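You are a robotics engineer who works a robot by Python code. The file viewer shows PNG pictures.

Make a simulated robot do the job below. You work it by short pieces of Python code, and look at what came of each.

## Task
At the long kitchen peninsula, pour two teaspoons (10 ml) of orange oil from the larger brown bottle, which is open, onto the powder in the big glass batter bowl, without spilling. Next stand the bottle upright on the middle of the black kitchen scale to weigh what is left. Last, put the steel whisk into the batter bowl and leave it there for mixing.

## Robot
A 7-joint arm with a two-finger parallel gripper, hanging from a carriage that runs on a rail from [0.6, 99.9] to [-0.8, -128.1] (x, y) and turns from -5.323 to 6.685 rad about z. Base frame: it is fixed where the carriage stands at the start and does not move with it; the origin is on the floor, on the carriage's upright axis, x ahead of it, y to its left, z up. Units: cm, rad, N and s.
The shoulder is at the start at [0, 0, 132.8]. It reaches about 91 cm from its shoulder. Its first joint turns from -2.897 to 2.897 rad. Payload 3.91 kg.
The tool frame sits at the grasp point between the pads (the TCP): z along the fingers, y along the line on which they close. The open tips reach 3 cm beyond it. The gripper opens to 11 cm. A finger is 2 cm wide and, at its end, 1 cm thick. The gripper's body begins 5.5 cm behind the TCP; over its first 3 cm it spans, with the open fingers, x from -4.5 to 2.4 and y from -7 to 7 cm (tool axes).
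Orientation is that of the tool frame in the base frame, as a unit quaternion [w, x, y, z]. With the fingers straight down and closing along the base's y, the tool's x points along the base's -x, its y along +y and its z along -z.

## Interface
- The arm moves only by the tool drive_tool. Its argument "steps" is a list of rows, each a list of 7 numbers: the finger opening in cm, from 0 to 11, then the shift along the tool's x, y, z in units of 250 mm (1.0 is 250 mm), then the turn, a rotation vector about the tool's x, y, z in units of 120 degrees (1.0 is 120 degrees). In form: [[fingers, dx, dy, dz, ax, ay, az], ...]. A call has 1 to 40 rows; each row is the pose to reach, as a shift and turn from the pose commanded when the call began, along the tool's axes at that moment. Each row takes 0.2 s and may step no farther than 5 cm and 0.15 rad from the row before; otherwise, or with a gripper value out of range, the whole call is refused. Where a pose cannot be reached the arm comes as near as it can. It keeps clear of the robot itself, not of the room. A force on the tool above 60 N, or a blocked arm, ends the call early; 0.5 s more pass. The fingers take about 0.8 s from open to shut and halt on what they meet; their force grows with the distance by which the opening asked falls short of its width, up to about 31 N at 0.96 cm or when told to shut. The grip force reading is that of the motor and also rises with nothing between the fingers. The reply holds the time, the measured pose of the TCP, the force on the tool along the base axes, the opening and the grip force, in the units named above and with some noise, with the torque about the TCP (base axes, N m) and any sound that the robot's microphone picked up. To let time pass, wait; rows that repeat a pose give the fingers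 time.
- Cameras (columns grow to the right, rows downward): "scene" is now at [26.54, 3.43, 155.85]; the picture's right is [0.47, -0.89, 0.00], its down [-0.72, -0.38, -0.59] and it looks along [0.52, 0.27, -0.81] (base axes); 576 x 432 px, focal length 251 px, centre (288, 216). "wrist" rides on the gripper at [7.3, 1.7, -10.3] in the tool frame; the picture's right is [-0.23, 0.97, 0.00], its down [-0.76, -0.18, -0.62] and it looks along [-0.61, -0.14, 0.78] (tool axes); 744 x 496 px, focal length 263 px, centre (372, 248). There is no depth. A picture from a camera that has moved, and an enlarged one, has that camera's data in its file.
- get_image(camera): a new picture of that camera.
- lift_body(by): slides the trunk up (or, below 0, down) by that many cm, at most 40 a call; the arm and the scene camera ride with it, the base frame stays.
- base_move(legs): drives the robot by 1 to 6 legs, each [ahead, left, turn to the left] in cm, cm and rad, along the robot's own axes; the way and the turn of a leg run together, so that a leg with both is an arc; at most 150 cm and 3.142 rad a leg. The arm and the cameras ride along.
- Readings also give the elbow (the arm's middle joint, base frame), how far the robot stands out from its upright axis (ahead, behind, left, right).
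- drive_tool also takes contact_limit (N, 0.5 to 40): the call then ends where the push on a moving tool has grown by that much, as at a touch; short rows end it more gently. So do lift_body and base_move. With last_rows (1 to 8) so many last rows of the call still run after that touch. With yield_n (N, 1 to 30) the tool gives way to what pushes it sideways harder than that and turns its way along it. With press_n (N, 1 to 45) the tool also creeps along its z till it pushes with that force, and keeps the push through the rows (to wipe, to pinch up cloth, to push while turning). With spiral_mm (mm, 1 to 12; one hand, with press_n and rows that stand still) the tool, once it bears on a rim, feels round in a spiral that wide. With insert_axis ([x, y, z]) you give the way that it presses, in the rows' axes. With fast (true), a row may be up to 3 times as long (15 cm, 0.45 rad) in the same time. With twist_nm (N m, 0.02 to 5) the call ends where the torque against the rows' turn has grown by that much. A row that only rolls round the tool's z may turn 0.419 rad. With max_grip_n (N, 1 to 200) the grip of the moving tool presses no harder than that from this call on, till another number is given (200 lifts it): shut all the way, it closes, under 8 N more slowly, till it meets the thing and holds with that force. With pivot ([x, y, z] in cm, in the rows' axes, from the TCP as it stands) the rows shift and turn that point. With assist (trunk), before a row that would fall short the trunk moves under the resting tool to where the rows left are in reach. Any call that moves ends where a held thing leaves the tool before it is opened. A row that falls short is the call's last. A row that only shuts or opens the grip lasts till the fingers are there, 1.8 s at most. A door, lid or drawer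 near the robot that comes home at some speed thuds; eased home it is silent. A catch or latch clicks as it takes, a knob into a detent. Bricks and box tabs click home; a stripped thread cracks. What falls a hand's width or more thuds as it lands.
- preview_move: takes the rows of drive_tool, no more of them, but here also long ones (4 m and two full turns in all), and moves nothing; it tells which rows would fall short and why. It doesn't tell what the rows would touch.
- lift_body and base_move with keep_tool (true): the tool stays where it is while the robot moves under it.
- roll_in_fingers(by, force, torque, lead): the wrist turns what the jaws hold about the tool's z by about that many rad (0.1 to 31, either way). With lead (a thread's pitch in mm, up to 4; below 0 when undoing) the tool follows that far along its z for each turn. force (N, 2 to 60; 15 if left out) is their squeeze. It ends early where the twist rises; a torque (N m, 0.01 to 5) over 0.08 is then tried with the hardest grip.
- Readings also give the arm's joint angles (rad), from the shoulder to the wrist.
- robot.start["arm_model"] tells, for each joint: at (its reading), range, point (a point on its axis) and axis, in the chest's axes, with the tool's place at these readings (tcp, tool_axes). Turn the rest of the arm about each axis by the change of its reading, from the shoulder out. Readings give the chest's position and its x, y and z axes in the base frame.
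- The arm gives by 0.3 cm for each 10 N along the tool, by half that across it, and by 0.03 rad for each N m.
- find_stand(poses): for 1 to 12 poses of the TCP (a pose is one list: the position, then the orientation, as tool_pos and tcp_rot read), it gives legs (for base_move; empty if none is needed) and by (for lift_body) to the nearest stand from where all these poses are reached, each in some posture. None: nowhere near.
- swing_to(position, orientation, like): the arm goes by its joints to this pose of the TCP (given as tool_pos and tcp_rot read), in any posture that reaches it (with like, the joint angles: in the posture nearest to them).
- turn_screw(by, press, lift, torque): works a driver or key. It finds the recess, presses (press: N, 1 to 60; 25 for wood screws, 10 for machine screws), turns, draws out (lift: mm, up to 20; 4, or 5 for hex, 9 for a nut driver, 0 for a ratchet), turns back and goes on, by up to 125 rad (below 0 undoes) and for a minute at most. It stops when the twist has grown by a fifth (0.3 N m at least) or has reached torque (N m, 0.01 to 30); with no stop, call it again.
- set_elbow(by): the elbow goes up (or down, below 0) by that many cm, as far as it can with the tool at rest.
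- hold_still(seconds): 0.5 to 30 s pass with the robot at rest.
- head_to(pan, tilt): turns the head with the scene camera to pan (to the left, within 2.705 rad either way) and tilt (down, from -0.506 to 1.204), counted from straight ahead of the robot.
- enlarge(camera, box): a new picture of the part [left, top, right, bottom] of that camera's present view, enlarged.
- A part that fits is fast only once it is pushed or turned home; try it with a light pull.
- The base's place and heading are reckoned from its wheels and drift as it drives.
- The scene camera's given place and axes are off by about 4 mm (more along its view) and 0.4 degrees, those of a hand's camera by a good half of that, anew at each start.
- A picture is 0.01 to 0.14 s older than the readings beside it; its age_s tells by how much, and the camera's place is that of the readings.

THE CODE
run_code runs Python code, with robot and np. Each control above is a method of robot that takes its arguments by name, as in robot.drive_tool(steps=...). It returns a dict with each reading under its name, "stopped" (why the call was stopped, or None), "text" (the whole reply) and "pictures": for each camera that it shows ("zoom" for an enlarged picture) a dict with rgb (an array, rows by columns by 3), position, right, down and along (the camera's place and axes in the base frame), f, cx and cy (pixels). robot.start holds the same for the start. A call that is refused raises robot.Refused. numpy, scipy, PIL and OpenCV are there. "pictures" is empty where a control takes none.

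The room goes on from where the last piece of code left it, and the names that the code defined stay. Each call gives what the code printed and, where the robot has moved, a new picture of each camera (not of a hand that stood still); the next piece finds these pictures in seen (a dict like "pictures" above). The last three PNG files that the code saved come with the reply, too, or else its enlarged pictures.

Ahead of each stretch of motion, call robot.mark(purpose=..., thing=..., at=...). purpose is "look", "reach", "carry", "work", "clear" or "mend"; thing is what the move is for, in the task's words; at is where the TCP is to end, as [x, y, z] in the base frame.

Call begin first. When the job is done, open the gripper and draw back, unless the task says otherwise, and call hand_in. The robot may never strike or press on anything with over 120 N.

Request:
begin()

```text
The code runs in /workdir/runs/start0.
clock: 0.0
tool_pos: [32.58, -0.95, 130.35]
tcp_rot: [0.0, -0.001, 1.0, 0.0]
force: [-0.4, 0.3, -0.5]
torque: [-0.01, -0.03, 0.01]
width: 10.99
grasp_force: 0.1
joint angles: [1.049, 1.573, -0.997, 2.241, 1.955, -2.011, 1.279]
elbow: [20.73, -29.13, 135.0]
trunk travel left (down, up): [-25.0, 33.0]
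robot x, y, heading: [0.18, -0.15, 0.004]
stands out: [37.4, 9.7, 12.3, 36.9]
chest position: [0.05, 0.03, 132.76]
chest axes: [[1.0, 0.0, 0.0], [0.0, 1.0, 0.0], [0.0, 0.0, 1.0]]
head pan, tilt: [0.483, 0.944]
at 0 s; pictures: scene, wrist
```

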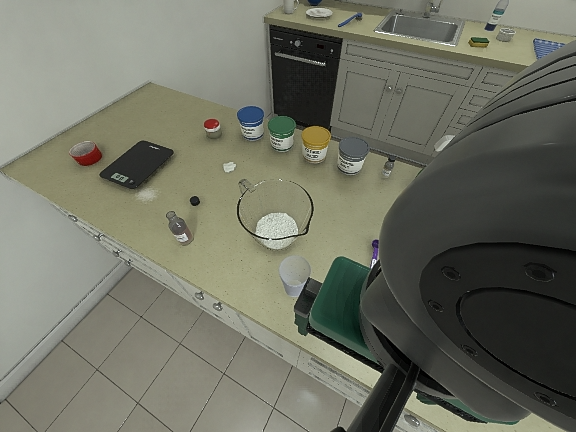

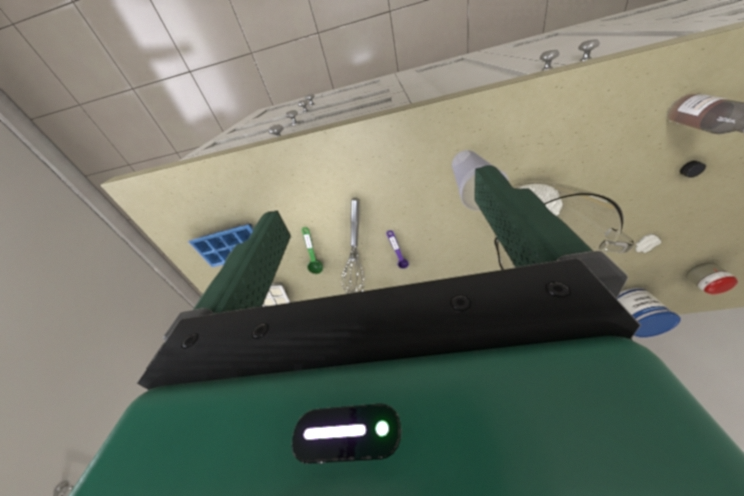

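```python
from PIL import Image
import json
print({k:(v if k!='pictures' else None) for k,v in robot.start.items()})
for k,p in robot.start['pictures'].items():
    print(k,{a:b for a,b in p.items() if a!='rgb'})
def zoom(cam,box,name=None):
    r=robot.enlarge(camera=cam,box=box)
    p=r['pictures']['zoom']
    print({a:b for a,b in p.items() if a!='rgb'},p['rgb'].shape)
    if name: Image.fromarray(p['rgb']).save(name)
    return p
z1=zoom('scene',[130,180,230,255],'z1.png')
z2=zoom('scene',[215,165,345,300],'z2.png')
z3=zoom('scene',[60,110,220,230],'z3.png')
```

```text
{'stopped': None, 'text': 'clock: 0.0\ntool_pos: [32.58, -0.95, 130.35]\ntcp_rot: [0.0, -0.001, 1.0, 0.0]\nforce: [-0.4, 0.3, -0.5]\ntorque: [-0.01, -0.03, 0.01]\nwidth: 10.99\ngrasp_force: 0.1\njoint angles: [1.049, 1.573, -0.997, 2.241, 1.955, -2.011, 1.279]\nelbow: [20.73, -29.13, 135.0]\ntrunk travel left (down, up): [-25.0, 33.0]\nrobot x, y, heading: [0.18, -0.15, 0.004]\nstands out: [37.4, 9.7, 12.3, 36.9]\nchest position: [0.05, 0.03, 132.76]\nchest axes: [[1.0, 0.0, 0.0], [0.0, 1.0, 0.0], [0.0, 0.0, 1.0]]\nhead pan, tilt: [0.483, 0.944]', 'clock': 0.0, 'tool_pos': [32.58, -0.95, 130.35], 'tcp_rot': [0.0, -0.001, 1.0, 0.0], 'force': [-0.4, 0.3, -0.5], 'torque': [-0.01, -0.03, 0.01], 'width': 10.99, 'grasp_force': 0.1, 'joint angles': [1.049, 1.573, -0.997, 2.241, 1.955, -2.011, 1.279], 'elbow': [20.73, -29.13, 135.0], 'trunk travel left (down, up)': [-25.0, 33.0], 'robot x, y, heading': [0.18, -0.15, 0.004], 'stands out': [37.4, 9.7, 12.3, 36.9], 'chest position': [0.05, 0.03, 132.76], 'chest axes': [[1.0, 0.0, 0.0], [0.0, 1.0, 0.0], [0.0, 0.0, 1.0]], 'head pan, tilt': [0.483, 0.944], 'pictures': None, 'arm_model': {'at': [1.04859, 1.57237, -0.99623, 2.24118, 1.95459, -2.0101, 1.27915], 'range':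 [[-2.86234, 2.86234], [-1.15192, 2.16421], [-2.56563, 2.56563], [0.03491, 2.56563], [-2.86234, 2.86234], [-2.00713, 2.00713], [-3.00197, 3.00197]], 'point': [[0.0, 0.0, 10.28], [0.0, 0.0, 0.0], [5.32, -9.25, 0.02], [20.46, -29.25, 2.1], [26.49, -21.26, 8.05], [32.58, -0.96, 18.0], [32.58, -0.96, 11.0]], 'axis': [[0.0, 0.0, -1.0], [-0.8667, -0.4988, 0.0], [0.4988, -0.8667, 0.0016], [-0.4718, -0.2699, 0.8394], [0.2599, 0.8671, 0.4249], [0.9579, -0.2871, 0.0], [-0.0001, -0.0003, -1.0]], 'slides': [False, False, False, False, False, False, False], 'tcp': [32.57, -0.96, -2.5], 'tool_axes': [[-1.0, -0.0004, 0.0001], [-0.0004, 1.0, -0.0003], [-0.0001, -0.0003, -1.0]]}}
scene {'position': array([ 26.54,   3.43, 155.85]), 'right': array([ 0.4653, -0.8851,  0.    ]), 'down': array([-0.7166, -0.3767, -0.5869]), 'along': array([ 0.5195,  0.2731, -0.8096]), 'f': 251.2, 'cx': 288.0, 'cy': 216.0, 'age_s': 0.024}
wrist {'position': array([ 25.31,   0.65, 140.69]), 'right': array([ 0.2258,  0.9741, -0.0011]), 'down': array([ 0.7625, -0.1761,  0.6226]), 'along': array([ 0.6063, -0.1413, -0.7825]), 'f': 262.7, 'cx': 372.0, 'cy': 248.0, 'age_s': 0.05}
{'position': array([ 26.54,   3.43, 155.85]), 'right': array([ 0.4653, -0.8851,  0.    ]), 'down': array([-0.7166, -0.3767, -0.5869]), 'along': array([ 0.5195,  0.2731, -0.8096]), 'f': 1446.6, 'cx': 910.1, 'cy': 207.4, 'age_s': 0.024} (432, 576, 3)
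{'position': array([ 26.54,   3.43, 155.85]), 'right': array([ 0.4653, -0.8851,  0.    ]), 'down': array([-0.7166, -0.3767, -0.5869]), 'along': array([ 0.5195,  0.2731, -0.8096]), 'f': 803.7, 'cx': 313.6, 'cy': 163.2, 'age_s': 0.024} (432, 576, 3)
{'position': array([ 26.54,   3.43, 155.85]), 'right': array([ 0.4653, -0.8851,  0.    ]), 'down': array([-0.7166, -0.3767, -0.5869]), 'along': array([ 0.5195,  0.2731, -0.8096]), 'f': 904.1, 'cx': 820.8, 'cy': 381.6, 'age_s': 0.024} (432, 576, 3)
at 0 s; pictures: z1.png, z2.png, z3.png
```

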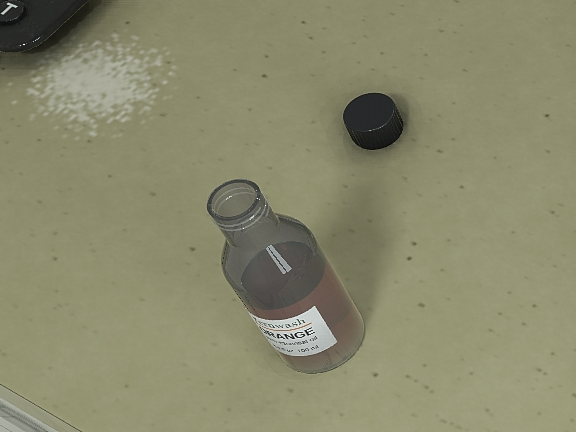

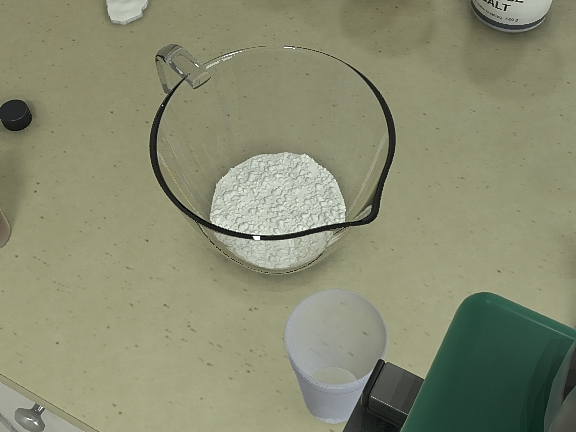

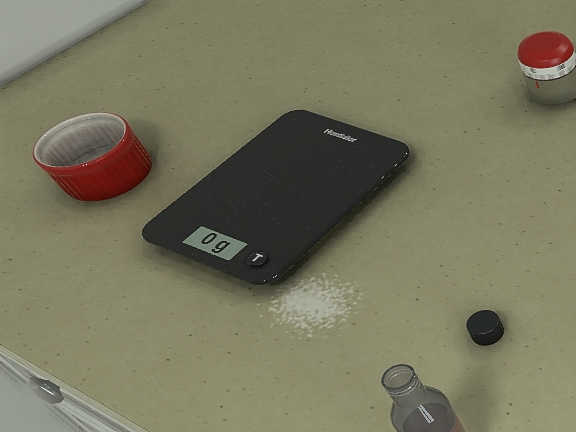

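```python
S0=robot.start['pictures']['scene'];W0=robot.start['pictures']['wrist']
w1=zoom('wrist',[624,70,744,190],'z1.png')
w2=zoom('wrist',[280,180,430,310],'z2.png')
w3=zoom('wrist',[440,130,680,300],'z3.png')
```

```text
{'position': array([ 25.31,   0.65, 140.69]), 'right': array([ 0.2258,  0.9741, -0.0011]), 'down': array([ 0.7625, -0.1761,  0.6226]), 'along': array([ 0.6063, -0.1413, -0.7825]), 'f': 1086.0, 'cx': -793.6, 'cy': 735.7, 'age_s': 0.05} (496, 744, 3)
{'position': array([ 25.31,   0.65, 140.69]), 'right': array([ 0.2258,  0.9741, -0.0011]), 'down': array([ 0.7625, -0.1761,  0.6226]), 'along': array([ 0.6063, -0.1413, -0.7825]), 'f': 1002.4, 'cx': 436.9, 'cy': 259.4, 'age_s': 0.05} (496, 744, 3)
{'position': array([ 25.31,   0.65, 140.69]), 'right': array([ 0.2258,  0.9741, -0.0011]), 'down': array([ 0.7625, -0.1761,  0.6226]), 'along': array([ 0.6063, -0.1413, -0.7825]), 'f': 766.6, 'cx': -176.5, 'cy': 344.3, 'age_s': 0.05} (496, 744, 3)
at 0 s; pictures: z1.png, z2.png, z3.png
```

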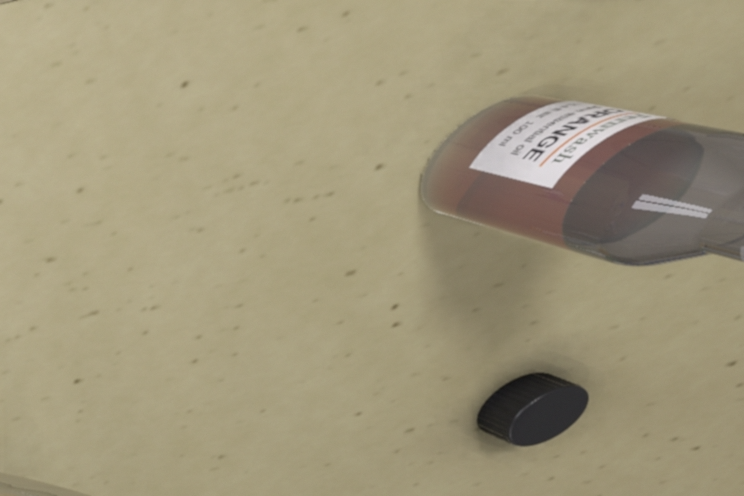

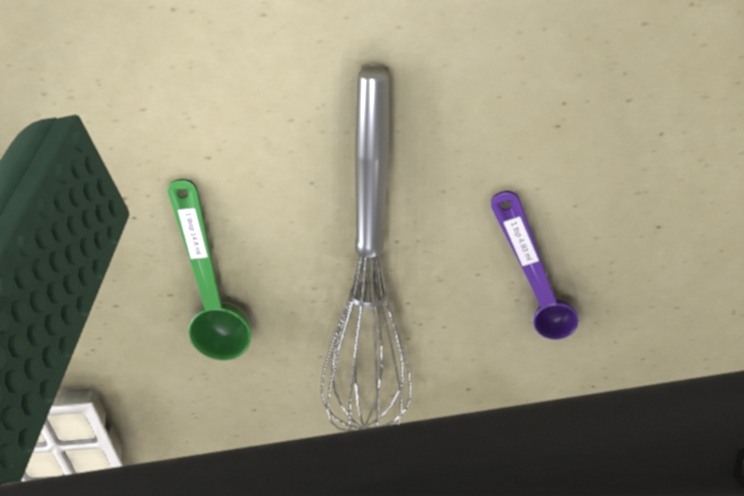

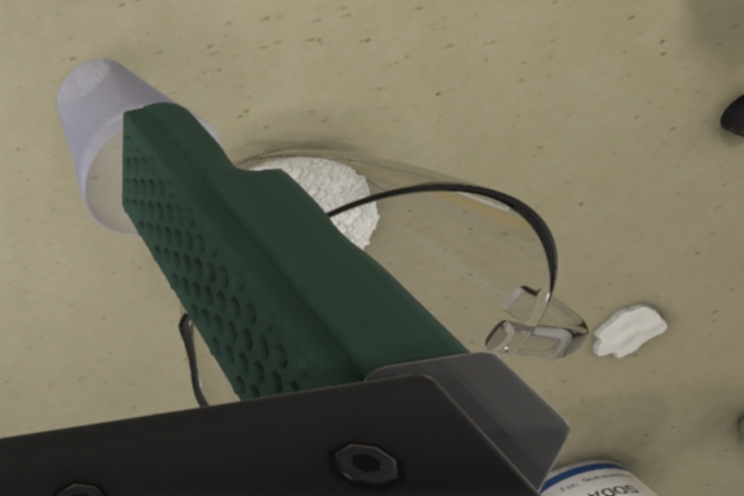

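```python
z4=zoom('scene',[155,205,205,250],'z1.png')
z5=zoom('scene',[330,130,430,205],'z2.png')
z6=zoom('scene',[95,135,180,195],'z3.png')
```

```text
{'position': array([ 26.54,   3.43, 155.85]), 'right': array([ 0.4653, -0.8851,  0.    ]), 'down': array([-0.7166, -0.3767, -0.5869]), 'along': array([ 0.5195,  0.2731, -0.8096]), 'f': 2411.1, 'cx': 1324.8, 'cy': 105.6, 'age_s': 0.024} (432, 576, 3)
{'position': array([ 26.54,   3.43, 155.85]), 'right': array([ 0.4653, -0.8851,  0.    ]), 'down': array([-0.7166, -0.3767, -0.5869]), 'along': array([ 0.5195,  0.2731, -0.8096]), 'f': 1446.6, 'cx': -241.9, 'cy': 495.4, 'age_s': 0.024} (432, 576, 3)
{'position': array([ 26.54,   3.43, 155.85]), 'right': array([ 0.4653, -0.8851,  0.    ]), 'down': array([-0.7166, -0.3767, -0.5869]), 'along': array([ 0.5195,  0.2731, -0.8096]), 'f': 1701.9, 'cx': 1307.9, 'cy': 561.6, 'age_s': 0.024} (432, 576, 3)
at 0 s; pictures: z1.png, z2.png, z3.png
```

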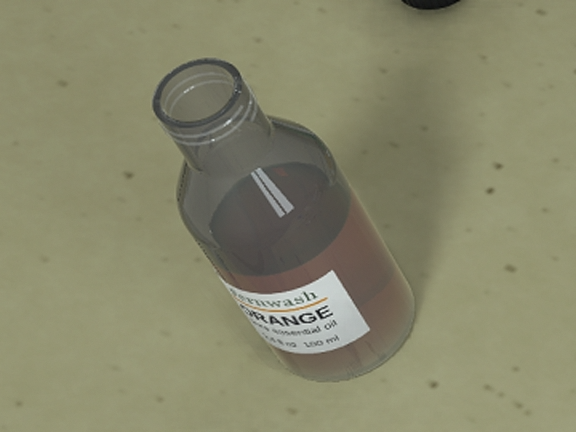

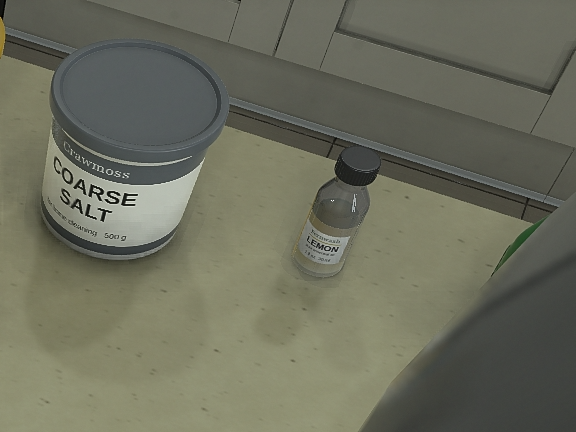

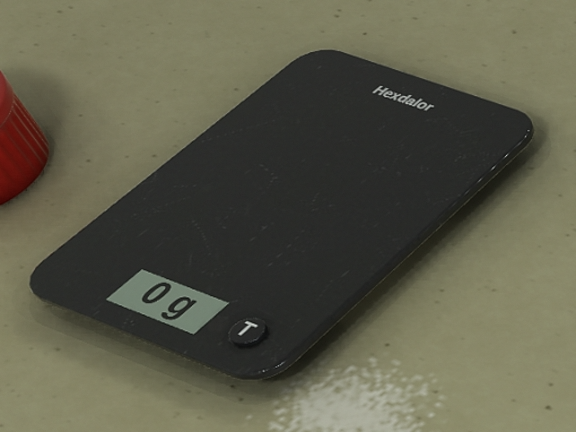

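```python
def ray(p,u,v):
    d=np.array(p['along'])+np.array(p['right'])*(u-p['cx'])/p['f']+np.array(p['down'])*(v-p['cy'])/p['f']
    return np.array(p['position'],float),d/np.linalg.norm(d)
def onz(p,u,v,z):
    o,d=ray(p,u,v);return o+d*(z-o[2])/d[2]
def tri(*obs):
    A=np.zeros((3,3));b=np.zeros(3);R=[]
    for p,u,v in obs:
        o,d=ray(p,u,v);M=np.eye(3)-np.outer(d,d);A+=M;b+=M@o;R.append((o,M))
    x=np.linalg.solve(A,b)
    return x,[round(float(np.linalg.norm(M@(x-o))),2) for o,M in R]
def proj(p,X):
    d=np.array(X,float)-np.array(p['position']);z=d@np.array(p['along'])
    return np.stack([p['cx']+p['f']*(d@np.array(p['right']))/z,p['cy']+p['f']*(d@np.array(p['down']))/z],-1)
np.set_printoptions(precision=2,suppress=True)
print('cap',tri((z1,373,112),(w1,549,416)))
print('lab tr',tri((z4,333,270),(w1,552,187)))
print('lab br',tri((z4,370,333),(w1,470,166)))
print('speck',tri((z4,497,163),(w1,395,307)),tri((z4,433,385),(w1,379,167)))
print('knob',tri((S0,217,306),(W0,548,57)),tri((S0,199,295),(W0,588,46)))
print('white',tri((S0,229,167),(W0,648,243)))
print('timer',tri((S0,212,124),(W0,719,284)))
print('spoon',tri((S0,375,243),(W0,404,264)))
```

```text
cap (array([57.09, 53.11, 95.  ]), [0.59, 0.59])
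lab tr (array([44.96, 44.83, 98.53]), [0.45, 0.45])
lab br (array([44.75, 44.5 , 95.66]), [0.44, 0.44])
speck (array([52.77, 48.45, 90.96]), [0.8, 0.8]) (array([44.89, 43.11, 93.54]), [0.45, 0.45])
knob (array([36.31, 33.76, 76.47]), [0.46, 0.46]) (array([36.24, 40.68, 76.97]), [0.56, 0.56])
white (array([76.73, 54.79, 91.82]), [0.54, 0.54])
timer (array([90.33, 71.92, 96.12]), [0.66, 0.66])
spoon (array([72.86, -1.96, 88.75]), [0.3, 0.3])
at 0 s; pictures: none, as the robot has not moved
```

```python
from scipy.spatial.transform import Rotation as Rot, Slerp
from scipy.optimize import least_squares
ZT=91.5
for n,(u,v) in dict(edge1=(2,170),edge2=(300,345),far1=(150,82),far2=(420,168),cap=(195,202),ram=(89,158),cup=(295,288),bowl=(276,236),salt=(350,166),lemon=(386,175)).items():
    print(n,onz(S0,u,v,ZT))
print('bottle base',onz(z4,343,325,ZT))
for u,v in [(20,290),(315,42),(545,122),(268,388)]: print('scale',onz(z6,u,v,ZT+1.8))
print('whisk',onz(w2,374,66,ZT+1),onz(w2,369,254,ZT+1),onz(w2,366,432,ZT+3))
AM=robot.start['arm_model']
def fk(q,full=False):
    R=np.eye(3);t=np.zeros(3);pts=[]
    for i in range(7):
        a=np.array(AM['axis'][i],float);a/=np.linalg.norm(a);p=np.array(AM['point'][i],float)
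        pts.append(R@p+t)
        Ri=Rot.from_rotvec(a*(q[i]-AM['at'][i])).as_matrix()
        t=R@(p-Ri@p)+t;R=R@Ri
    P=R@np.array(AM['tcp'])+t;Rt=R@np.array(AM['tool_axes']).T
    return (P,Rt,pts) if full else (P,Rt)
print(fk(robot.start['joint angles'],True))
print(fk(np.zeros(7),True))
```

```text
edge1 [ 37.63 127.14  91.5 ]
edge2 [36.6   5.59 91.5 ]
far1 [110.28 127.88  91.5 ]
far2 [109.66  -7.64  91.5 ]
cap [58.61 54.93 91.5 ]
ram [ 56.74 104.74  91.5 ]
cup [48.06 12.67 91.5 ]
bowl [59.62 24.88 91.5 ]
salt [98.71 15.47 91.5 ]
lemon [100.28   2.46  91.5 ]
bottle base [46.29 48.11 91.5 ]
scale [51.16 91.06 93.3 ]
scale [72.86 93.17 93.3 ]
scale [73.69 76.36 93.3 ]
scale [52.26 74.54 93.3 ]
whisk [49.07 -8.34 92.5 ] [ 61.3 -12.   92.5] [ 74.67 -15.8   94.5 ]
(array([32.56, -0.99, -2.51]), array([[-1., -0., -0.],
       [-0.,  1., -0.],
       [ 0., -0., -1.]]), [array([ 0.  ,  0.  , 10.28]), array([0., 0., 0.]), array([ 5.32, -9.25,  0.03]), array([ 20.45, -29.26,   2.12]), array([ 26.49, -21.26,   8.06]), array([32.59, -0.96, 17.99]), array([32.58, -0.97, 10.99])])
(array([ -0. ,  -0. , -90.5]), array([[-1.,  0.,  0.],
       [ 0.,  1., -0.],
       [-0., -0., -1.]]), [array([ 0.  ,  0.  , 10.28]), array([0., 0., 0.]), array([  0.  ,  -0.  , -10.67]), array([  3.75,  -0.01, -35.56]), array([  0.  ,   0.  , -46.58]), array([  0.  ,  -0.01, -70.  ]), array([  0.  ,  -0.01, -77.  ])])
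at 0 s; pictures: none, as the robot has not moved
```

```python
LIM=np.array(AM['range'])
def Rtool(az,p):
    az=np.radians(az);p=np.radians(p)
    z=np.array([np.cos(az)*np.cos(p),np.sin(az)*np.cos(p),-np.sin(p)])
    x=np.array([np.cos(az)*np.sin(p),np.sin(az)*np.sin(p),np.cos(p)])
    return np.stack([x,np.cross(z,x),z],1)
def Rtilt(azd,th):
    a=np.radians(azd);ax=np.array([-np.sin(a),np.cos(a),0]);return Rot.from_rotvec(ax*np.radians(th)).as_matrix()
def ik(P,R,chest,q0,w=0.05,wl=0.0):
    q0=np.clip(np.array(q0,float),LIM[:,0]+1e-3,LIM[:,1]-1e-3)
    mid=LIM.mean(1);half=(LIM[:,1]-LIM[:,0])/2
    def f(q):
        p,r=fk(q)
        return np.r_[p+chest-P,30*Rot.from_matrix(r@R.T).as_rotvec(),w*(q-q0),wl*((q-mid)/half)**3]
    s=least_squares(f,q0,bounds=(LIM[:,0],LIM[:,1]))
    return s.x,np.linalg.norm(s.fun[:6])
def path(wps,chest,q,n=8,pr=True):
    P0,R0=fk(q);P0=P0+chest
    for name,P,R in wps:
        sl=Slerp([0,1],Rot.from_matrix([R0,R]));emax=0
        for t in np.linspace(0,1,n+1)[1:]:
            q,e=ik(P0+(np.array(P)-P0)*t,sl(t).as_matrix(),chest,q,0.05,0.02);emax=max(emax,e)
        pts=fk(q,True)[2]
        if pr: print(name,q,'err %.2f'%emax,'elbow',pts[3]+chest,'wrist',pts[5]+chest)
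        P0,R0=np.array(P,float),R
    return q
q0=np.array(robot.start['joint angles'])
for yb in (25,45):
  for az in (0,30):
    for sgn in (1,-1):
        print('yb',yb,'az',az,'sgn',sgn)
        ch=np.array([0,yb,132.8])
        Rg=Rtool(az,20)
        G=np.array([46.3,48,96.5])
        azp=-10
        path([('mid',[34,(yb+48)/2,118],Rtool(az+90,60)),('pre',G-10*Rg[:,2],Rg),('grasp',G,Rg),('over',[57,25-5*sgn,113],Rtool(azp,20)),('pour',[57,25-5*sgn,110],Rtilt(azp+60*sgn,82)@Rtool(azp,20)),('over',[57,25-5*sgn,113],Rtool(azp,20)),('scale',[62.5,84,99],Rtool(25,20))],ch,q0)
```

```text
yb 25 az 0 sgn 1
mid [ 1.1   1.53 -1.46  2.34  1.79 -1.19  2.79] err 0.00 elbow [ 19.49  -4.96 131.7 ] wrist [ 34.    26.24 135.75]
pre [ 0.96  0.49 -2.19  2.19  2.36  1.53  1.25] err 4.32 elbow [ 11.07  14.62 100.42] wrist [ 17.64  48.01 106.92]
grasp [ 0.91  0.36 -1.89  1.93  2.4   1.21  1.16] err 0.00 elbow [ 9.76 18.31 99.06] wrist [ 27.03  48.01 103.5 ]
over [-0.94  0.4   1.07  2.13  2.86  1.07 -0.17] err 2.17 elbow [ 11.79  35.46 100.7 ] wrist [ 38.51  25.55 120.39]
pour [-0.87  0.64  0.91  1.76  1.89  1.3  -0.94] err 0.00 elbow [ 17.07  40.78 105.63] wrist [ 47.81  35.01 120.51]
over [-0.94  0.4   1.08  2.13  2.86  1.07 -0.17] err 2.17 elbow [ 11.8   35.52 100.73] wrist [ 38.52  25.55 120.39]
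scale [-0.85  1.09  0.11  0.21  1.76  0.36  1.4 ] err 2.55 elbow [ 22.19  49.78 119.68] wrist [ 43.69  73.79 106.97]
yb 25 az 0 sgn -1
mid [ 1.1   1.53 -1.46  2.34  1.79 -1.19  2.79] err 0.00 elbow [ 19.49  -4.96 131.7 ] wrist [ 34.    26.24 135.75]
pre [ 0.96  0.49 -2.19  2.19  2.36  1.53  1.25] err 4.32 elbow [ 11.07  14.62 100.42] wrist [ 17.64  48.01 106.92]
grasp [ 0.91  0.36 -1.89  1.93  2.4   1.21  1.16] err 0.00 elbow [ 9.76 18.31 99.06] wrist [ 27.03  48.01 103.5 ]
over [ 0.83  0.54 -1.28  2.11  2.85  1.33  0.78] err 0.00 elbow [ 15.68  13.11 102.94] wrist [ 38.03  33.35 120.  ]
pour [-0.84  1.42  1.8   1.96  2.8   1.71 -0.22] err 0.01 elbow [ 26.16  48.56 126.55] wrist [ 43.24  19.04 120.52]
over [-1.34  0.94  1.58  2.11  2.82  0.82 -0.69] err 0.00 elbow [ 10.09  52.09 111.76] wrist [ 38.03  33.35 120.  ]
scale [-0.92  1.12  0.73  0.21  1.14  0.3   1.43] err 2.55 elbow [ 22.19  49.78 119.68] wrist [ 43.69  73.79 106.97]
yb 25 az 30 sgn 1
mid [ 0.99  1.52 -1.46  2.17  2.01 -1.37  2.21] err 0.00 elbow [ 22.7   -2.59 131.52] wrist [ 39.12  27.61 135.75]
pre [ 2.15  0.42 -2.57  2.28  0.38 -0.7   3.  ] err 4.09 elbow [-4.75 14.12 99.07] wrist [ 24.67  30.48 107.26]
grasp [ 2.12  0.16 -2.57  2.    0.22 -0.65  3.  ] err 3.81 elbow [ 0.45 21.81 97.19] wrist [ 30.82  37.23 103.5 ]
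over [ 2.07 -0.6  -1.76  2.14 -0.13 -1.05  2.62] err 2.54 elbow [ 13.22  41.39 103.9 ] wrist [ 38.03  23.35 120.  ]
pour [ 2.17 -0.74 -2.05  1.76 -1.34 -1.18  2.16] err 0.00 elbow [ 16.92  44.07 107.73] wrist [ 47.81  35.01 120.51]
over [ 2.04 -0.78 -1.63  2.14 -0.12 -1.03  2.41] err 0.00 elbow [ 14.69  45.81 107.71] wrist [ 38.03  23.35 120.  ]
scale [ 2.03 -1.15 -1.63  0.56 -1.13 -0.02  3.  ] err 4.05 elbow [ 17.71  52.59 118.52] wrist [ 44.03  71.72 106.64]
yb 25 az 30 sgn -1
mid [ 0.99  1.52 -1.46  2.17  2.01 -1.37  2.21] err 0.00 elbow [ 22.7   -2.59 131.52] wrist [ 39.12  27.61 135.75]
pre [ 2.15  0.42 -2.57  2.28  0.38 -0.7   3.  ] err 4.09 elbow [-4.75 14.12 99.07] wrist [ 24.67  30.48 107.26]
grasp [ 2.12  0.16 -2.57  2.    0.22 -0.65  3.  ] err 3.81 elbow [ 0.45 21.81 97.19] wrist [ 30.82  37.23 103.5 ]
over [ 1.81 -0.76 -1.67  2.11 -0.38 -0.88  2.68] err 3.82 elbow [  9.43  48.17 107.25] wrist [ 38.03  33.35 120.  ]
pour [ 2.28 -1.15 -1.44  1.95 -0.07 -1.78  3.  ] err 4.47 elbow [ 23.84  47.07 117.87] wrist [ 42.15  17.66 117.59]
over [ 1.81 -0.74 -1.68  2.11 -0.38 -0.89  2.7 ] err 1.81 elbow [  9.39  47.77 106.88] wrist [ 38.03  33.35 120.  ]
scale [ 2.03 -1.15 -1.63  0.56 -1.13 -0.02  3.  ] err 4.05 elbow [ 17.71  52.59 118.52] wrist [ 44.03  71.72 106.64]
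yb 45 az 0 sgn 1
mid [ 1.37  1.5  -1.44  2.31  1.91 -1.29  2.49] err 0.00 elbow [ 10.83  10.99 130.64] wrist [ 33.99  36.24 135.75]
pre [ 2.6   0.56 -2.57  2.38  0.46 -0.68  3.  ] err 9.11 elbow [-12.93  34.89 101.03] wrist [ 20.82  38.25 108.06]
grasp [ 2.54  0.28 -2.57  2.09  0.29 -0.63  3.  ] err 8.81 elbow [-4.63 39.39 97.79] wrist [ 29.44  41.64 103.63]
over [ 2.82 -0.57 -2.07  1.95  0.25 -1.24  2.41] err 4.62 elbow [ 20.55  48.46 103.74] wrist [ 38.03  23.35 120.  ]
pour [ 2.61 -0.7  -2.11  1.76 -0.96 -1.06  1.81] err 0.00 elbow [ 22.69  54.59 106.88] wrist [ 47.81  35.01 120.51]
over [ 2.65 -0.91 -1.68  1.95  0.12 -1.31  2.02] err 0.00 elbow [ 26.86  55.   111.42] wrist [ 38.03  23.35 120.  ]
scale [ 1.84 -0.91 -1.7   1.27  0.03 -0.46  2.13] err 0.00 elbow [ 11.1   71.28 111.25] wrist [ 45.04  75.86 106.  ]
yb 45 az 0 sgn -1
mid [ 1.37  1.5  -1.44  2.31  1.91 -1.29  2.49] err 0.00 elbow [ 10.83  10.99 130.64] wrist [ 33.99  36.24 135.75]
pre [ 2.6   0.56 -2.57  2.38  0.46 -0.68  3.  ] err 9.11 elbow [-12.93  34.89 101.03] wrist [ 20.82  38.25 108.06]
grasp [ 2.54  0.28 -2.57  2.09  0.29 -0.63  3.  ] err 8.81 elbow [-4.63 39.39 97.79] wrist [ 29.44  41.64 103.63]
over [ 2.42 -0.56 -1.88  2.08  0.08 -1.16  2.5 ] err 5.26 elbow [ 17.25  55.46 103.28] wrist [ 38.03  33.35 120.  ]
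pour [ 2.82 -1.15 -1.61  1.7  -0.14 -2.    3.  ] err 0.87 elbow [ 32.04  51.81 118.46] wrist [ 42.91  18.95 120.  ]
over [ 2.37 -0.68 -1.76  2.08  0.07 -1.17  2.37] err 0.00 elbow [ 18.95  58.43 105.61] wrist [ 38.03  33.35 120.  ]
scale [ 1.85 -0.84 -1.8   1.27 -0.02 -0.46  2.28] err 0.00 elbow [ 11.1   70.02 109.8 ] wrist [ 45.04  75.86 106.  ]
yb 45 az 30 sgn 1
mid [ 1.23  1.52 -1.46  2.15  2.07 -1.49  1.97] err 0.00 elbow [ 15.39  12.75 131.44] wrist [ 39.12  37.61 135.75]
pre [ 2.26  0.76 -2.3   2.3   0.98 -0.54  2.68] err 0.00 elbow [-12.2   25.73 105.26] wrist [ 21.47  33.67 106.92]
grasp [ 2.1   0.45 -2.2   2.07  0.85 -0.63  2.64] err 0.00 elbow [-4.21 31.85 99.82] wrist [ 29.61  38.37 103.5 ]
over [ 0.91  0.37 -0.47  1.95  0.38 -1.05  3.  ] err 0.00 elbow [ 11.04  33.5  100.79] wrist [ 38.03  23.35 120.  ]
pour [ 0.73  0.55 -0.69  1.76 -0.48 -1.57  2.38] err 0.00 elbow [ 17.4   32.7  104.08] wrist [ 47.81  35.01 120.51]
over [ 0.64  0.34 -0.14  1.95  0.37 -1.09  2.9 ] err 0.00 elbow [ 12.54  36.33 100.46] wrist [ 38.03  23.35 120.  ]
scale [-1.08  0.59  0.78  1.27 -0.2  -0.49  2.92] err 0.00 elbow [ 12.82  63.19 104.81] wrist [ 45.04  75.86 106.  ]
yb 45 az 30 sgn -1
mid [ 1.23  1.52 -1.46  2.15  2.07 -1.49  1.97] err 0.00 elbow [ 15.39  12.75 131.44] wrist [ 39.12  37.61 135.75]
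pre [ 2.26  0.76 -2.3   2.3   0.98 -0.54  2.68] err 0.00 elbow [-12.2   25.73 105.26] wrist [ 21.47  33.67 106.92]
grasp [ 2.1   0.45 -2.2   2.07  0.85 -0.63  2.64] err 0.00 elbow [-4.21 31.85 99.82] wrist [ 29.61  38.37 103.5 ]
over [ 2.42 -0.55 -1.89  2.08  0.08 -1.16  2.51] err 0.00 elbow [ 17.15  55.26 103.15] wrist [ 38.03  33.35 120.  ]
pour [ 2.82 -1.15 -1.61  1.7  -0.14 -2.    3.  ] err 0.87 elbow [ 32.04  51.81 118.46] wrist [ 42.91  18.95 120.  ]
over [ 2.37 -0.68 -1.76  2.08  0.07 -1.17  2.37] err 0.00 elbow [ 18.95  58.43 105.61] wrist [ 38.03  33.35 120.  ]
scale [ 1.85 -0.84 -1.8   1.27 -0.02 -0.46  2.28] err 0.00 elbow [ 11.1   70.02 109.8 ] wrist [ 45.04  75.86 106.  ]
at 0 s; pictures: none, as the robot has not moved
```

```python
def fam(P,R,chest,n=40,seed=0):
    rng=np.random.default_rng(seed);out=[]
    for i in range(n):
        q=LIM[:,0]+rng.random(7)*(LIM[:,1]-LIM[:,0])
        q,e=ik(np.array(P,float),R,chest,q,0.01,0.3)
        if e<0.1:
            m=np.minimum(q-LIM[:,0],LIM[:,1]-q).min()
            if not any(np.abs(q-o[1]).max()<0.3 for o in out): out.append((m,q))
    return sorted(out,key=lambda o:-o[0])
qb1=np.array([0.9,0.9,-1.6,2.1,2.0,1.3,1.0])
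for yb in (30,40):
  ch=np.array([0,yb,132.8])
  for az in (0,15):
    for sgn,azp in ((1,0),(1,-20),(-1,10)):
        print('yb',yb,'az',az,'sgn',sgn,azp)
        Rg=Rtool(az,20);G=np.array([46.3,48,96.5])
        q,e=ik(G-10*Rg[:,2],Rg,ch,qb1,0.05,0.02);print('pre',q,e)
        path([('grasp',G,Rg),('over',[57,25-5*sgn,113],Rtool(azp,20)),('pour',[57,25-5*sgn,110],Rtilt(azp+60*sgn,82)@Rtool(azp,20)),('over',[57,25-5*sgn,113],Rtool(azp,20)),('scale',[62.5,84,99],Rtool(25,20))],ch,q)
```

```text
1870142562707
grasp [ 1.05  0.53 -2.05  2.01  2.48  1.24  1.26] err 0.00 elbow [ 11.19  17.28 101.31] wrist [ 27.03  48.01 103.5 ]
over [ 0.79  2.15 -2.57  2.11  2.86  0.93  2.7 ] err 2.18 elbow [ 23.61   9.18 149.76] wrist [ 37.62  19.44 119.79]
pour [ 0.76  0.65 -1.11  1.89  2.76  1.77 -0.55] err 16.66 elbow [ 18.88  16.59 105.55] wrist [ 45.35  33.19 120.51]
over [-0.25  2.16  2.56  2.11  2.86  1.17 -2.61] err 0.64 elbow [ 30.8   35.6  150.08] wrist [ 37.79  19.6  120.16]
scale [-0.66  0.95 -0.51  0.51  2.43  0.49  1.24] err 4.74 elbow [ 23.22  50.46 114.89] wrist [ 45.04  75.86 106.  ]
yb 30 az 0 sgn 1 -20
pre [ 1.07  0.66 -2.3   2.28  2.42  1.53  1.34] 0.00011041870142562707
grasp [ 1.05  0.53 -2.05  2.01  2.48  1.24  1.26] err 0.00 elbow [ 11.19  17.28 101.31] wrist [ 27.03  48.01 103.5 ]
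over [-0.26  0.24  0.39  2.11  2.86  1.11  0.12] err 0.03 elbow [11.77 31.67 99.07] wrist [ 38.91  26.62 120.  ]
pour [-0.3   0.52  0.24  1.68  2.06  1.62 -0.74] err 0.00 elbow [ 20.23  35.42 103.81] wrist [ 50.56  36.38 120.51]
over [-0.47  0.27  0.62  2.11  2.86  1.1   0.05] err 0.00 elbow [12.01 33.58 99.31] wrist [ 38.9   26.59 120.01]
scale [-0.85  0.93  0.2   0.51  2.04  0.37  1.01] err 0.00 elbow [ 20.88  52.53 114.49] wrist [ 45.04  75.86 106.  ]
yb 30 az 0 sgn -1 10
pre [ 1.07  0.66 -2.3   2.28  2.42  1.53  1.34] 0.00011041870142562707
grasp [ 1.05  0.53 -2.05  2.01  2.48  1.24  1.26] err 0.00 elbow [ 11.19  17.28 101.31] wrist [ 27.03  48.01 103.5 ]
over [ 0.62  2.16 -2.57  2.13  2.86  0.95  2.7 ] err 2.30 elbow [ 26.64  13.44 149.97] wrist [ 38.01  26.13 119.81]
pour [ 1.15  1.5  -1.97  1.68  2.86 -0.4   3.  ] err 6.85 elbow [ 17.58  -0.89 128.89] wrist [ 46.28  13.14 115.5 ]
over [ 0.62  2.16 -2.57  2.13  2.86  0.95  2.7 ] err 4.67 elbow [ 26.64  13.44 149.97] wrist [ 38.01  26.13 119.81]
scale [-0.7   0.94 -0.35  0.51  2.35  0.47  1.19] err 3.74 elbow [ 22.66  50.87 114.64] wrist [ 45.04  75.86 106.  ]
yb 30 az 15 sgn 1 0
pre [ 1.19  0.9  -2.38  2.36  2.54  1.22  1.39] 0.00011725480610826317
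grasp [ 1.04  0.79 -2.13  2.06  2.63  1.03  1.35] err 0.00 elbow [ 14.79  11.   106.37] wrist [ 27.69  43.02 103.5 ]
over [ 0.79  2.15 -2.57  2.11  2.86  0.93  2.7 ] err 0.93 elbow [ 23.61   9.18 149.76] wrist [ 37.62  19.44 119.79]
pour [ 0.76  0.65 -1.11  1.89  2.76  1.77 -0.55] err 16.66 elbow [ 18.88  16.59 105.55] wrist [ 45.35  33.19 120.51]
over [-0.25  2.16  2.56  2.11  2.86  1.17 -2.61] err 0.64 elbow [ 30.8   35.6  150.08] wrist [ 37.79  19.6  120.16]
scale [-0.66  0.95 -0.51  0.51  2.43  0.49  1.24] err 4.74 elbow [ 23.22  50.46 114.89] wrist [ 45.04  75.86 106.  ]
yb 30 az 15 sgn 1 -20
pre [ 1.19  0.9  -2.38  2.36  2.54  1.22  1.39] 0.00011725480610826317
grasp [ 1.04  0.79 -2.13  2.06  2.63  1.03  1.35] err 0.00 elbow [ 14.79  11.   106.37] wrist [ 27.69  43.02 103.5 ]
over [-0.34  0.25  0.48  2.11  2.86  1.11  0.1 ] err 0.48 elbow [11.85 32.37 99.15] wrist [ 38.9  26.6 120. ]
pour [-0.36  0.53  0.32  1.68  2.03  1.59 -0.76] err 0.00 elbow [ 20.13  36.42 103.96] wrist [ 50.56  36.38 120.51]
over [-0.54  0.28  0.71  2.11  2.86  1.09  0.02] err 0.00 elbow [12.14 34.47 99.46] wrist [ 38.9   26.59 120.01]
scale [-0.87  0.93  0.28  0.51  2.    0.35  0.99] err 0.00 elbow [ 20.66  52.78 114.56] wrist [ 45.04  75.86 106.01]
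yb 30 az 15 sgn -1 10
pre [ 1.19  0.9  -2.38  2.36  2.54  1.22  1.39] 0.00011725480610826317
grasp [ 1.04  0.79 -2.13  2.06  2.63  1.03  1.35] err 0.00 elbow [ 14.79  11.   106.37] wrist [ 27.69  43.02 103.5 ]
over [ 0.62  2.16 -2.57  2.13  2.86  0.95  2.7 ] err 1.09 elbow [ 26.64  13.44 149.97] wrist [ 38.01  26.13 119.81]
pour [ 1.15  1.5  -1.97  1.68  2.86 -0.4   3.  ] err 6.85 elbow [ 17.58  -0.89 128.89] wrist [ 46.28  13.14 115.5 ]
over [ 0.62  2.16 -2.57  2.13  2.86  0.95  2.7 ] err 4.67 elbow [ 26.64  13.44 149.97] wrist [ 38.01  26.13 119.81]
scale [-0.7   0.94 -0.35  0.51  2.35  0.47  1.19] err 3.74 elbow [ 22.66  50.87 114.64] wrist [ 45.04  75.86 106.  ]
yb 40 az 0 sgn 1 0
pre [ 1.34  0.92 -2.45  2.4   2.47  1.38  1.46] 0.00013732255770959037
grasp [ 1.27  0.8  -2.21  2.12  2.57  1.15  1.41] err 0.00 elbow [ 10.1   17.94 106.53] wrist [ 27.03  48.01 103.5 ]
over [ 1.3   1.82 -2.14  1.98  2.86  0.59  2.16] err 0.00 elbow [ 12.35   7.18 139.78] wrist [ 37.73  20.01 120.  ]
pour [ 0.97  0.65 -1.09  1.88  2.86  1.6  -0.65] err 15.71 elbow [ 15.79  22.92 105.64] wrist [ 45.35  33.19 120.51]
over [-0.37  1.75  2.07  1.98  2.86  1.4  -2.08] err 0.00 elbow [ 34.1   49.68 137.5 ] wrist [ 37.73  20.   120.  ]
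scale [-0.22  0.72 -0.87  1.11  2.77  0.66  0.99] err 6.51 elbow [ 24.08  48.34 107.71] wrist [ 45.04  75.86 106.  ]
yb 40 az 0 sgn 1 -20
pre [ 1.34  0.92 -2.45  2.4   2.47  1.38  1.46] 0.00013732255770959037
grasp [ 1.27  0.8  -2.21  2.12  2.57  1.15  1.41] err 0.00 elbow [ 10.1   17.94 106.53] wrist [ 27.03  48.01 103.5 ]
over [-0.72  1.3   1.66  2.02  2.86  1.02 -1.23] err 3.89 elbow [ 28.21  59.68 123.03] wrist [ 40.5   27.29 123.21]
pour [-0.75  0.95  1.3   1.69  1.72  0.92 -1.08] err 0.83 elbow [ 24.09  57.39 112.9 ] wrist [ 50.56  36.38 120.51]
over [-0.72  1.3   1.67  2.02  2.86  1.02 -1.24] err 3.50 elbow [ 28.24  59.68 123.1 ] wrist [ 40.49  27.28 123.21]
scale [-0.25  0.7  -0.81  1.11  2.76  0.65  0.95] err 3.25 elbow [ 23.56  48.72 107.35] wrist [ 45.04  75.86 106.  ]
yb 40 az 0 sgn -1 10
pre [ 1.34  0.92 -2.45  2.4   2.47  1.38  1.46] 0.00013732255770959037
grasp [ 1.27  0.8  -2.21  2.12  2.57  1.15  1.41] err 0.00 elbow [ 10.1   17.94 106.53] wrist [ 27.03  48.01 103.5 ]
over [ 1.2   1.81 -2.12  2.07  2.86  0.61  2.11] err 0.00 elbow [ 15.71   8.56 139.35] wrist [ 38.02  26.66 120.  ]
pour [ 1.23  1.53 -1.96  1.51  2.86 -0.66  3.  ] err 5.27 elbow [ 15.29   7.79 130.12] wrist [ 46.86  13.51 117.06]
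over [ 1.1   1.95 -2.26  2.07  2.74  0.67  2.39] err 2.68 elbow [ 18.1   11.17 143.73] wrist [ 38.02  26.66 120.  ]
scale [-0.23  0.72 -0.86  1.11  2.76  0.66  0.98] err 2.60 elbow [ 23.98  48.4  107.64] wrist [ 45.04  75.86 106.  ]
yb 40 az 15 sgn 1 0
pre [ 1.44  1.15 -2.46  2.42  2.5   0.98  1.54] 0.00015051725376066975
grasp [ 1.23  1.03 -2.25  2.13  2.62  0.89  1.53] err 0.00 elbow [ 12.43  13.27 112.56] wrist [ 27.69  43.02 103.5 ]
over [ 1.3   1.82 -2.14  1.98  2.86  0.59  2.16] err 0.00 elbow [ 12.35   7.18 139.78] wrist [ 37.73  20.01 120.  ]
pour [ 0.97  0.65 -1.09  1.88  2.86  1.6  -0.65] err 15.71 elbow [ 15.79  22.92 105.64] wrist [ 45.35  33.19 120.51]
over [-0.37  1.75  2.07  1.98  2.86  1.4  -2.08] err 0.00 elbow [ 34.1   49.68 137.5 ] wrist [ 37.73  20.   120.  ]
scale [-0.22  0.72 -0.87  1.11  2.77  0.66  0.99] err 6.51 elbow [ 24.08  48.34 107.71] wrist [ 45.04  75.86 106.  ]
yb 40 az 15 sgn 1 -20
pre [ 1.44  1.15 -2.46  2.42  2.5   0.98  1.54] 0.00015051725376066975
grasp [ 1.23  1.03 -2.25  2.13  2.62  0.89  1.53] err 0.00 elbow [ 12.43  13.27 112.56] wrist [ 27.69  43.02 103.5 ]
over [ 0.95  2.08 -2.57  2.02  2.86  0.98  2.73] err 5.05 elbow [ 20.45  14.64 147.55] wrist [ 36.86  22.19 117.99]
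pour [ 0.8   0.78 -1.07  1.69  2.78  1.87 -0.37] err 20.98 elbow [ 20.65  23.49 108.72] wrist [ 50.56  36.38 120.51]
over [-0.72  1.3   1.67  2.02  2.86  1.02 -1.24] err 3.50 elbow [ 28.24  59.68 123.1 ] wrist [ 40.49  27.28 123.21]
scale [-0.25  0.7  -0.81  1.11  2.76  0.65  0.95] err 3.25 elbow [ 23.56  48.72 107.35] wrist [ 45.04  75.86 106.  ]
yb 40 az 15 sgn -1 10
pre [ 1.44  1.15 -2.46  2.42  2.5   0.98  1.54] 0.00015051725376066975
grasp [ 1.23  1.03 -2.25  2.13  2.62  0.89  1.53] err 0.00 elbow [ 12.43  13.27 112.56] wrist [ 27.69  43.02 103.5 ]
over [ 1.2   1.81 -2.12  2.07  2.86  0.61  2.11] err 0.00 elbow [ 15.71   8.55 139.35] wrist [ 38.02  26.66 120.  ]
pour [ 1.23  1.53 -1.96  1.51  2.86 -0.66  3.  ] err 5.27 elbow [ 15.29   7.79 130.12] wrist [ 46.86  13.51 117.06]
over [ 1.1   1.95 -2.26  2.07  2.74  0.67  2.39] err 2.68 elbow [ 18.1   11.17 143.73] wrist [ 38.02  26.66 120.  ]
scale [-0.23  0.72 -0.86  1.11  2.76  0.66  0.98] err 2.60 elbow [ 23.98  48.4  107.64] wrist [ 45.04  75.86 106.  ]
at 0 s; pictures: none, as the robot has not moved
```

```python
for yb in (0,15):
  ch=np.array([0,yb,132.8])
  for az,p in ((10,20),(20,20),(20,12)):
    for sgn,azp,psi in ((1,0,60),(1,-10,70),(-1,10,60)):
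        print('yb',yb,'az',az,'p',p,'sgn',sgn,azp,psi)
        Rg=Rtool(az,p);G=np.array([46.3,48,96.5])
        q,e=ik(G-10*Rg[:,2],Rg,ch,qb1,0.05,0.02);print('pre',q,round(e,2))
        path([('grasp',G,Rg),('over',[57,25-5*sgn,113],Rtool(azp,p)),('pour',[57,25-5*sgn,110],Rtilt(azp+psi*sgn,82)@Rtool(azp,p))],ch,q)
```

```text
yb 0 az 10 p 20 sgn 1 0 60
pre [-0.24  0.6  -1.35  1.64  2.52  1.56  1.37] 0.0
grasp [-0.39  0.6  -1.03  1.32  2.47  1.25  1.37] err 0.00 elbow [ 18.72  11.12 104.44] wrist [ 27.33  44.66 103.5 ]
over [ 0.16  0.4  -0.77  1.98  2.71  1.27  0.63] err 0.00 elbow [ 16.65  -0.   101.16] wrist [ 37.73  20.01 120.  ]
pour [-0.22  0.74 -0.65  1.44  2.46  1.98 -0.35] err 0.00 elbow [ 24.99   7.88 108.47] wrist [ 45.35  33.19 120.51]
yb 0 az 10 p 20 sgn 1 -10 70
pre [-0.24  0.6  -1.35  1.64  2.52  1.56  1.37] 0.0
grasp [-0.39  0.6  -1.03  1.32  2.47  1.25  1.37] err 0.00 elbow [ 18.72  11.12 104.44] wrist [ 27.33  44.66 103.5 ]
over [ 0.04  0.44 -0.72  1.92  2.54  1.4   0.77] err 0.00 elbow [ 17.84   1.82 101.86] wrist [ 38.03  23.35 120.  ]
pour [-0.26  0.69 -0.63  1.42  2.27  1.9  -0.29] err 0.00 elbow [ 23.6    8.45 107.3 ] wrist [ 44.33  34.27 117.5 ]
yb 0 az 10 p 20 sgn -1 10 60
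pre [-0.24  0.6  -1.35  1.64  2.52  1.56  1.37] 0.0
grasp [-0.39  0.6  -1.03  1.32  2.47  1.25  1.37] err 0.00 elbow [ 18.72  11.12 104.44] wrist [ 27.33  44.66 103.5 ]
over [ 0.01  0.51 -0.79  1.85  2.78  1.22  0.68] err 0.00 elbow [ 19.83   2.48 103.15] wrist [ 38.03  26.66 120.  ]
pour [-1.17  1.34  1.69  1.71  2.85  1.55 -0.03] err 0.00 elbow [ 16.93  30.27 124.1 ] wrist [ 47.82  14.99 120.52]
yb 0 az 20 p 20 sgn 1 0 60
pre [-0.01  0.53 -1.47  1.77  2.54  1.36  1.24] 0.0
grasp [-0.22  0.57 -1.16  1.42  2.54  1.09  1.27] err 0.00 elbow [ 19.3    7.94 103.77] wrist [ 28.19  41.42 103.5 ]
over [ 0.25  0.44 -0.89  1.98  2.73  1.3   0.68] err 0.00 elbow [ 17.59  -1.43 101.7 ] wrist [ 37.73  20.01 120.  ]
pour [-0.18  0.76 -0.72  1.44  2.52  2.   -0.31] err 0.00 elbow [ 25.69   7.11 108.96] wrist [ 45.35  33.19 120.51]
yb 0 az 20 p 20 sgn 1 -10 70
pre [-0.01  0.53 -1.47  1.77  2.54  1.36  1.24] 0.0
grasp [-0.22  0.57 -1.16  1.42  2.54  1.09  1.27] err 0.00 elbow [ 19.3    7.94 103.77] wrist [ 28.19  41.42 103.5 ]
over [ 0.11  0.47 -0.82  1.92  2.57  1.42  0.81] err 0.00 elbow [ 18.72   0.65 102.34] wrist [ 38.03  23.35 120.  ]
pour [-0.21  0.71 -0.7   1.42  2.32  1.93 -0.27] err 0.00 elbow [ 24.28   7.77 107.72] wrist [ 44.33  34.27 117.5 ]
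yb 0 az 20 p 20 sgn -1 10 60
pre [-0.01  0.53 -1.47  1.77  2.54  1.36  1.24] 0.0
grasp [-0.22  0.57 -1.16  1.42  2.54  1.09  1.27] err 0.00 elbow [ 19.3    7.94 103.77] wrist [ 28.19  41.42 103.5 ]
over [ 0.08  0.55 -0.89  1.85  2.8   1.24  0.73] err 0.00 elbow [ 20.87   1.31 103.79] wrist [ 38.03  26.66 120.  ]
pour [-1.17  1.34  1.69  1.71  2.85  1.55 -0.03] err 0.00 elbow [ 16.93  30.27 124.1 ] wrist [ 47.82  14.99 120.52]
yb 0 az 20 p 12 sgn 1 0 60
pre [ 0.03  0.48 -1.54  1.71  2.33  1.27  1.36] 0.0
grasp [-0.21  0.57 -1.22  1.37  2.35  1.05  1.43] err 0.00 elbow [ 19.11   7.64 103.56] wrist [ 27.45  41.15 100.75]
over [ 0.36  0.42 -1.04  1.98  2.6   1.16  0.78] err 0.00 elbow [ 16.39  -2.75 101.14] wrist [ 36.95  20.01 117.26]
pour [-0.06  0.73 -0.85  1.57  2.61  1.93 -0.3 ] err 0.00 elbow [ 25.44   4.24 108.03] wrist [ 43.37  31.13 120.52]
yb 0 az 20 p 12 sgn 1 -10 70
pre [ 0.03  0.48 -1.54  1.71  2.33  1.27  1.36] 0.0
grasp [-0.21  0.57 -1.22  1.37  2.35  1.05  1.43] err 0.00 elbow [ 19.11   7.64 103.56] wrist [ 27.45  41.15 100.75]
over [ 0.2   0.45 -0.94  1.9   2.44  1.31  0.9 ] err 0.00 elbow [ 17.65  -0.47 101.71] wrist [ 37.25  23.49 117.26]
pour [-0.1   0.67 -0.82  1.54  2.38  1.85 -0.27] err 0.00 elbow [ 23.71   5.11 106.53] wrist [ 42.31  32.25 117.38]
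yb 0 az 20 p 12 sgn -1 10 60
pre [ 0.03  0.48 -1.54  1.71  2.33  1.27  1.36] 0.0
grasp [-0.21  0.57 -1.22  1.37  2.35  1.05  1.43] err 0.00 elbow [ 19.11   7.64 103.56] wrist [ 27.45  41.15 100.75]
over [ 0.17  0.54 -1.03  1.84  2.67  1.12  0.86] err 0.00 elbow [ 20.28  -0.29 103.35] wrist [ 37.25  26.52 117.26]
pour [-1.25  1.35  1.72  1.78  2.85  1.39 -0.04] err 0.00 elbow [ 14.54  31.64 124.65] wrist [ 45.51  16.68 120.52]
yb 15 az 10 p 20 sgn 1 0 60
pre [ 0.7   0.39 -1.96  2.07  2.39  1.39  1.15] 0.0
grasp [ 0.41  0.32 -1.48  1.78  2.43  1.12  1.11] err 0.00 elbow [12.14 13.82 99.19] wrist [ 27.33  44.66 103.5 ]
over [-1.11  0.4   1.07  2.13  2.86  1.07 -0.17] err 2.16 elbow [  9.79  27.33 100.7 ] wrist [ 37.83  22.24 120.38]
pour [-1.04  0.64  0.9   1.76  1.9   1.3  -0.94] err 0.00 elbow [ 14.1   33.37 105.55] wrist [ 45.35  33.19 120.51]
yb 15 az 10 p 20 sgn 1 -10 70
pre [ 0.7   0.39 -1.96  2.07  2.39  1.39  1.15] 0.0
grasp [ 0.41  0.32 -1.48  1.78  2.43  1.12  1.11] err 0.00 elbow [12.14 13.82 99.19] wrist [ 27.33  44.66 103.5 ]
over [ 0.76  0.45 -1.17  2.11  2.82  1.31  0.69] err 0.00 elbow [ 14.61   5.77 101.5 ] wrist [ 38.03  23.35 120.  ]
pour [ 0.37  0.66 -1.09  1.75  2.49  1.89 -0.33] err 0.00 elbow [ 22.9    9.67 105.86] wrist [ 44.33  34.27 117.5 ]
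yb 15 az 10 p 20 sgn -1 10 60
pre [ 0.7   0.39 -1.96  2.07  2.39  1.39  1.15] 0.0
grasp [ 0.41  0.32 -1.48  1.78  2.43  1.12  1.11] err 0.00 elbow [12.14 13.82 99.19] wrist [ 27.33  44.66 103.5 ]
over [-1.29  0.51  1.15  2.07  2.86  1.04 -0.29] err 2.21 elbow [  8.46  32.16 102.59] wrist [ 37.85  28.88 120.64]
pour [-0.79  1.73  2.04  1.8   2.42  1.63 -0.58] err 1.59 elbow [ 27.29  37.79 136.61] wrist [ 47.82  14.99 120.52]
yb 15 az 20 p 20 sgn 1 0 60
pre [ 0.82  0.58 -2.09  2.15  2.54  1.26  1.18] 0.0
grasp [ 0.59  0.46 -1.7   1.84  2.59  1.01  1.1 ] err 0.00 elbow [ 14.74   9.62 100.67] wrist [ 28.19  41.42 103.5 ]
over [-1.11  0.4   1.07  2.13  2.86  1.07 -0.17] err 2.16 elbow [  9.79  27.33 100.69] wrist [ 37.83  22.24 120.38]
pour [-1.04  0.64  0.9   1.76  1.9   1.3  -0.94] err 0.00 elbow [ 14.1   33.37 105.55] wrist [ 45.35  33.19 120.51]
yb 15 az 20 p 20 sgn 1 -10 70
pre [ 0.82  0.58 -2.09  2.15  2.54  1.26  1.18] 0.0
grasp [ 0.59  0.46 -1.7   1.84  2.59  1.01  1.1 ] err 0.00 elbow [ 14.74   9.62 100.67] wrist [ 28.19  41.42 103.5 ]
over [ 0.84  0.56 -1.3   2.11  2.86  1.34  0.8 ] err 0.00 elbow [ 15.9    2.61 103.27] wrist [ 38.03  23.35 120.  ]
pour [ 0.41  0.72 -1.17  1.75  2.56  1.93 -0.28] err 0.00 elbow [ 23.8    8.44 106.93] wrist [ 44.33  34.27 117.5 ]
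yb 15 az 20 p 20 sgn -1 10 60
pre [ 0.82  0.58 -2.09  2.15  2.54  1.26  1.18] 0.0
grasp [ 0.59  0.46 -1.7   1.84  2.59  1.01  1.1 ] err 0.00 elbow [ 14.74   9.62 100.67] wrist [ 28.19  41.42 103.5 ]
over [-1.29  0.51  1.15  2.07  2.86  1.04 -0.29] err 2.21 elbow [  8.46  32.16 102.59] wrist [ 37.85  28.88 120.64]
pour [-0.79  1.73  2.04  1.8   2.42  1.63 -0.58] err 1.59 elbow [ 27.29  37.79 136.61] wrist [ 47.82  14.99 120.52]
yb 15 az 20 p 12 sgn 1 0 60
pre [ 0.84  0.6  -2.2   2.08  2.32  1.2   1.37] 0.0
grasp [ 0.62  0.48 -1.79  1.79  2.37  0.95  1.3 ] err 0.00 elbow [ 14.96   8.84 100.91] wrist [ 27.45  41.15 100.75]
over [ 1.08  0.73 -1.6   2.13  2.86  1.07  0.98] err 0.39 elbow [ 14.53  -3.99 106.21] wrist [ 36.85  20.23 116.93]
pour [-0.26  0.4  -0.12  1.86  2.34  1.59 -0.78] err 0.94 elbow [ 16.67  19.85 101.54] wrist [ 43.37  31.13 120.52]
yb 15 az 20 p 12 sgn 1 -10 70
pre [ 0.84  0.6  -2.2   2.08  2.32  1.2   1.37] 0.0
grasp [ 0.62  0.48 -1.79  1.79  2.37  0.95  1.3 ] err 0.00 elbow [ 14.96   8.84 100.91] wrist [ 27.45  41.15 100.75]
over [ 0.94  0.61 -1.48  2.1   2.72  1.23  0.96] err 0.00 elbow [ 15.13   0.45 103.85] wrist [ 37.25  23.49 117.25]
pour [ 0.55  0.75 -1.32  1.85  2.66  1.85 -0.22] err 0.00 elbow [ 23.23   5.07 107.5 ] wrist [ 42.31  32.25 117.38]
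yb 15 az 20 p 12 sgn -1 10 60
pre [ 0.84  0.6  -2.2   2.08  2.32  1.2   1.37] 0.0
grasp [ 0.62  0.48 -1.79  1.79  2.37  0.95  1.3 ] err 0.00 elbow [ 14.96   8.84 100.91] wrist [ 27.45  41.15 100.75]
over [ 0.85  0.72 -1.54  2.07  2.86  1.04  0.97] err 0.64 elbow [ 18.28  -0.25 106.12] wrist [ 37.04  26.87 116.72]
pour [-0.73  1.93  2.25  1.89  2.39  1.37 -0.78] err 3.31 elbow [ 27.3   35.71 143.02] wrist [ 45.51  16.68 120.52]
at 0 s; pictures: none, as the robot has not moved
```

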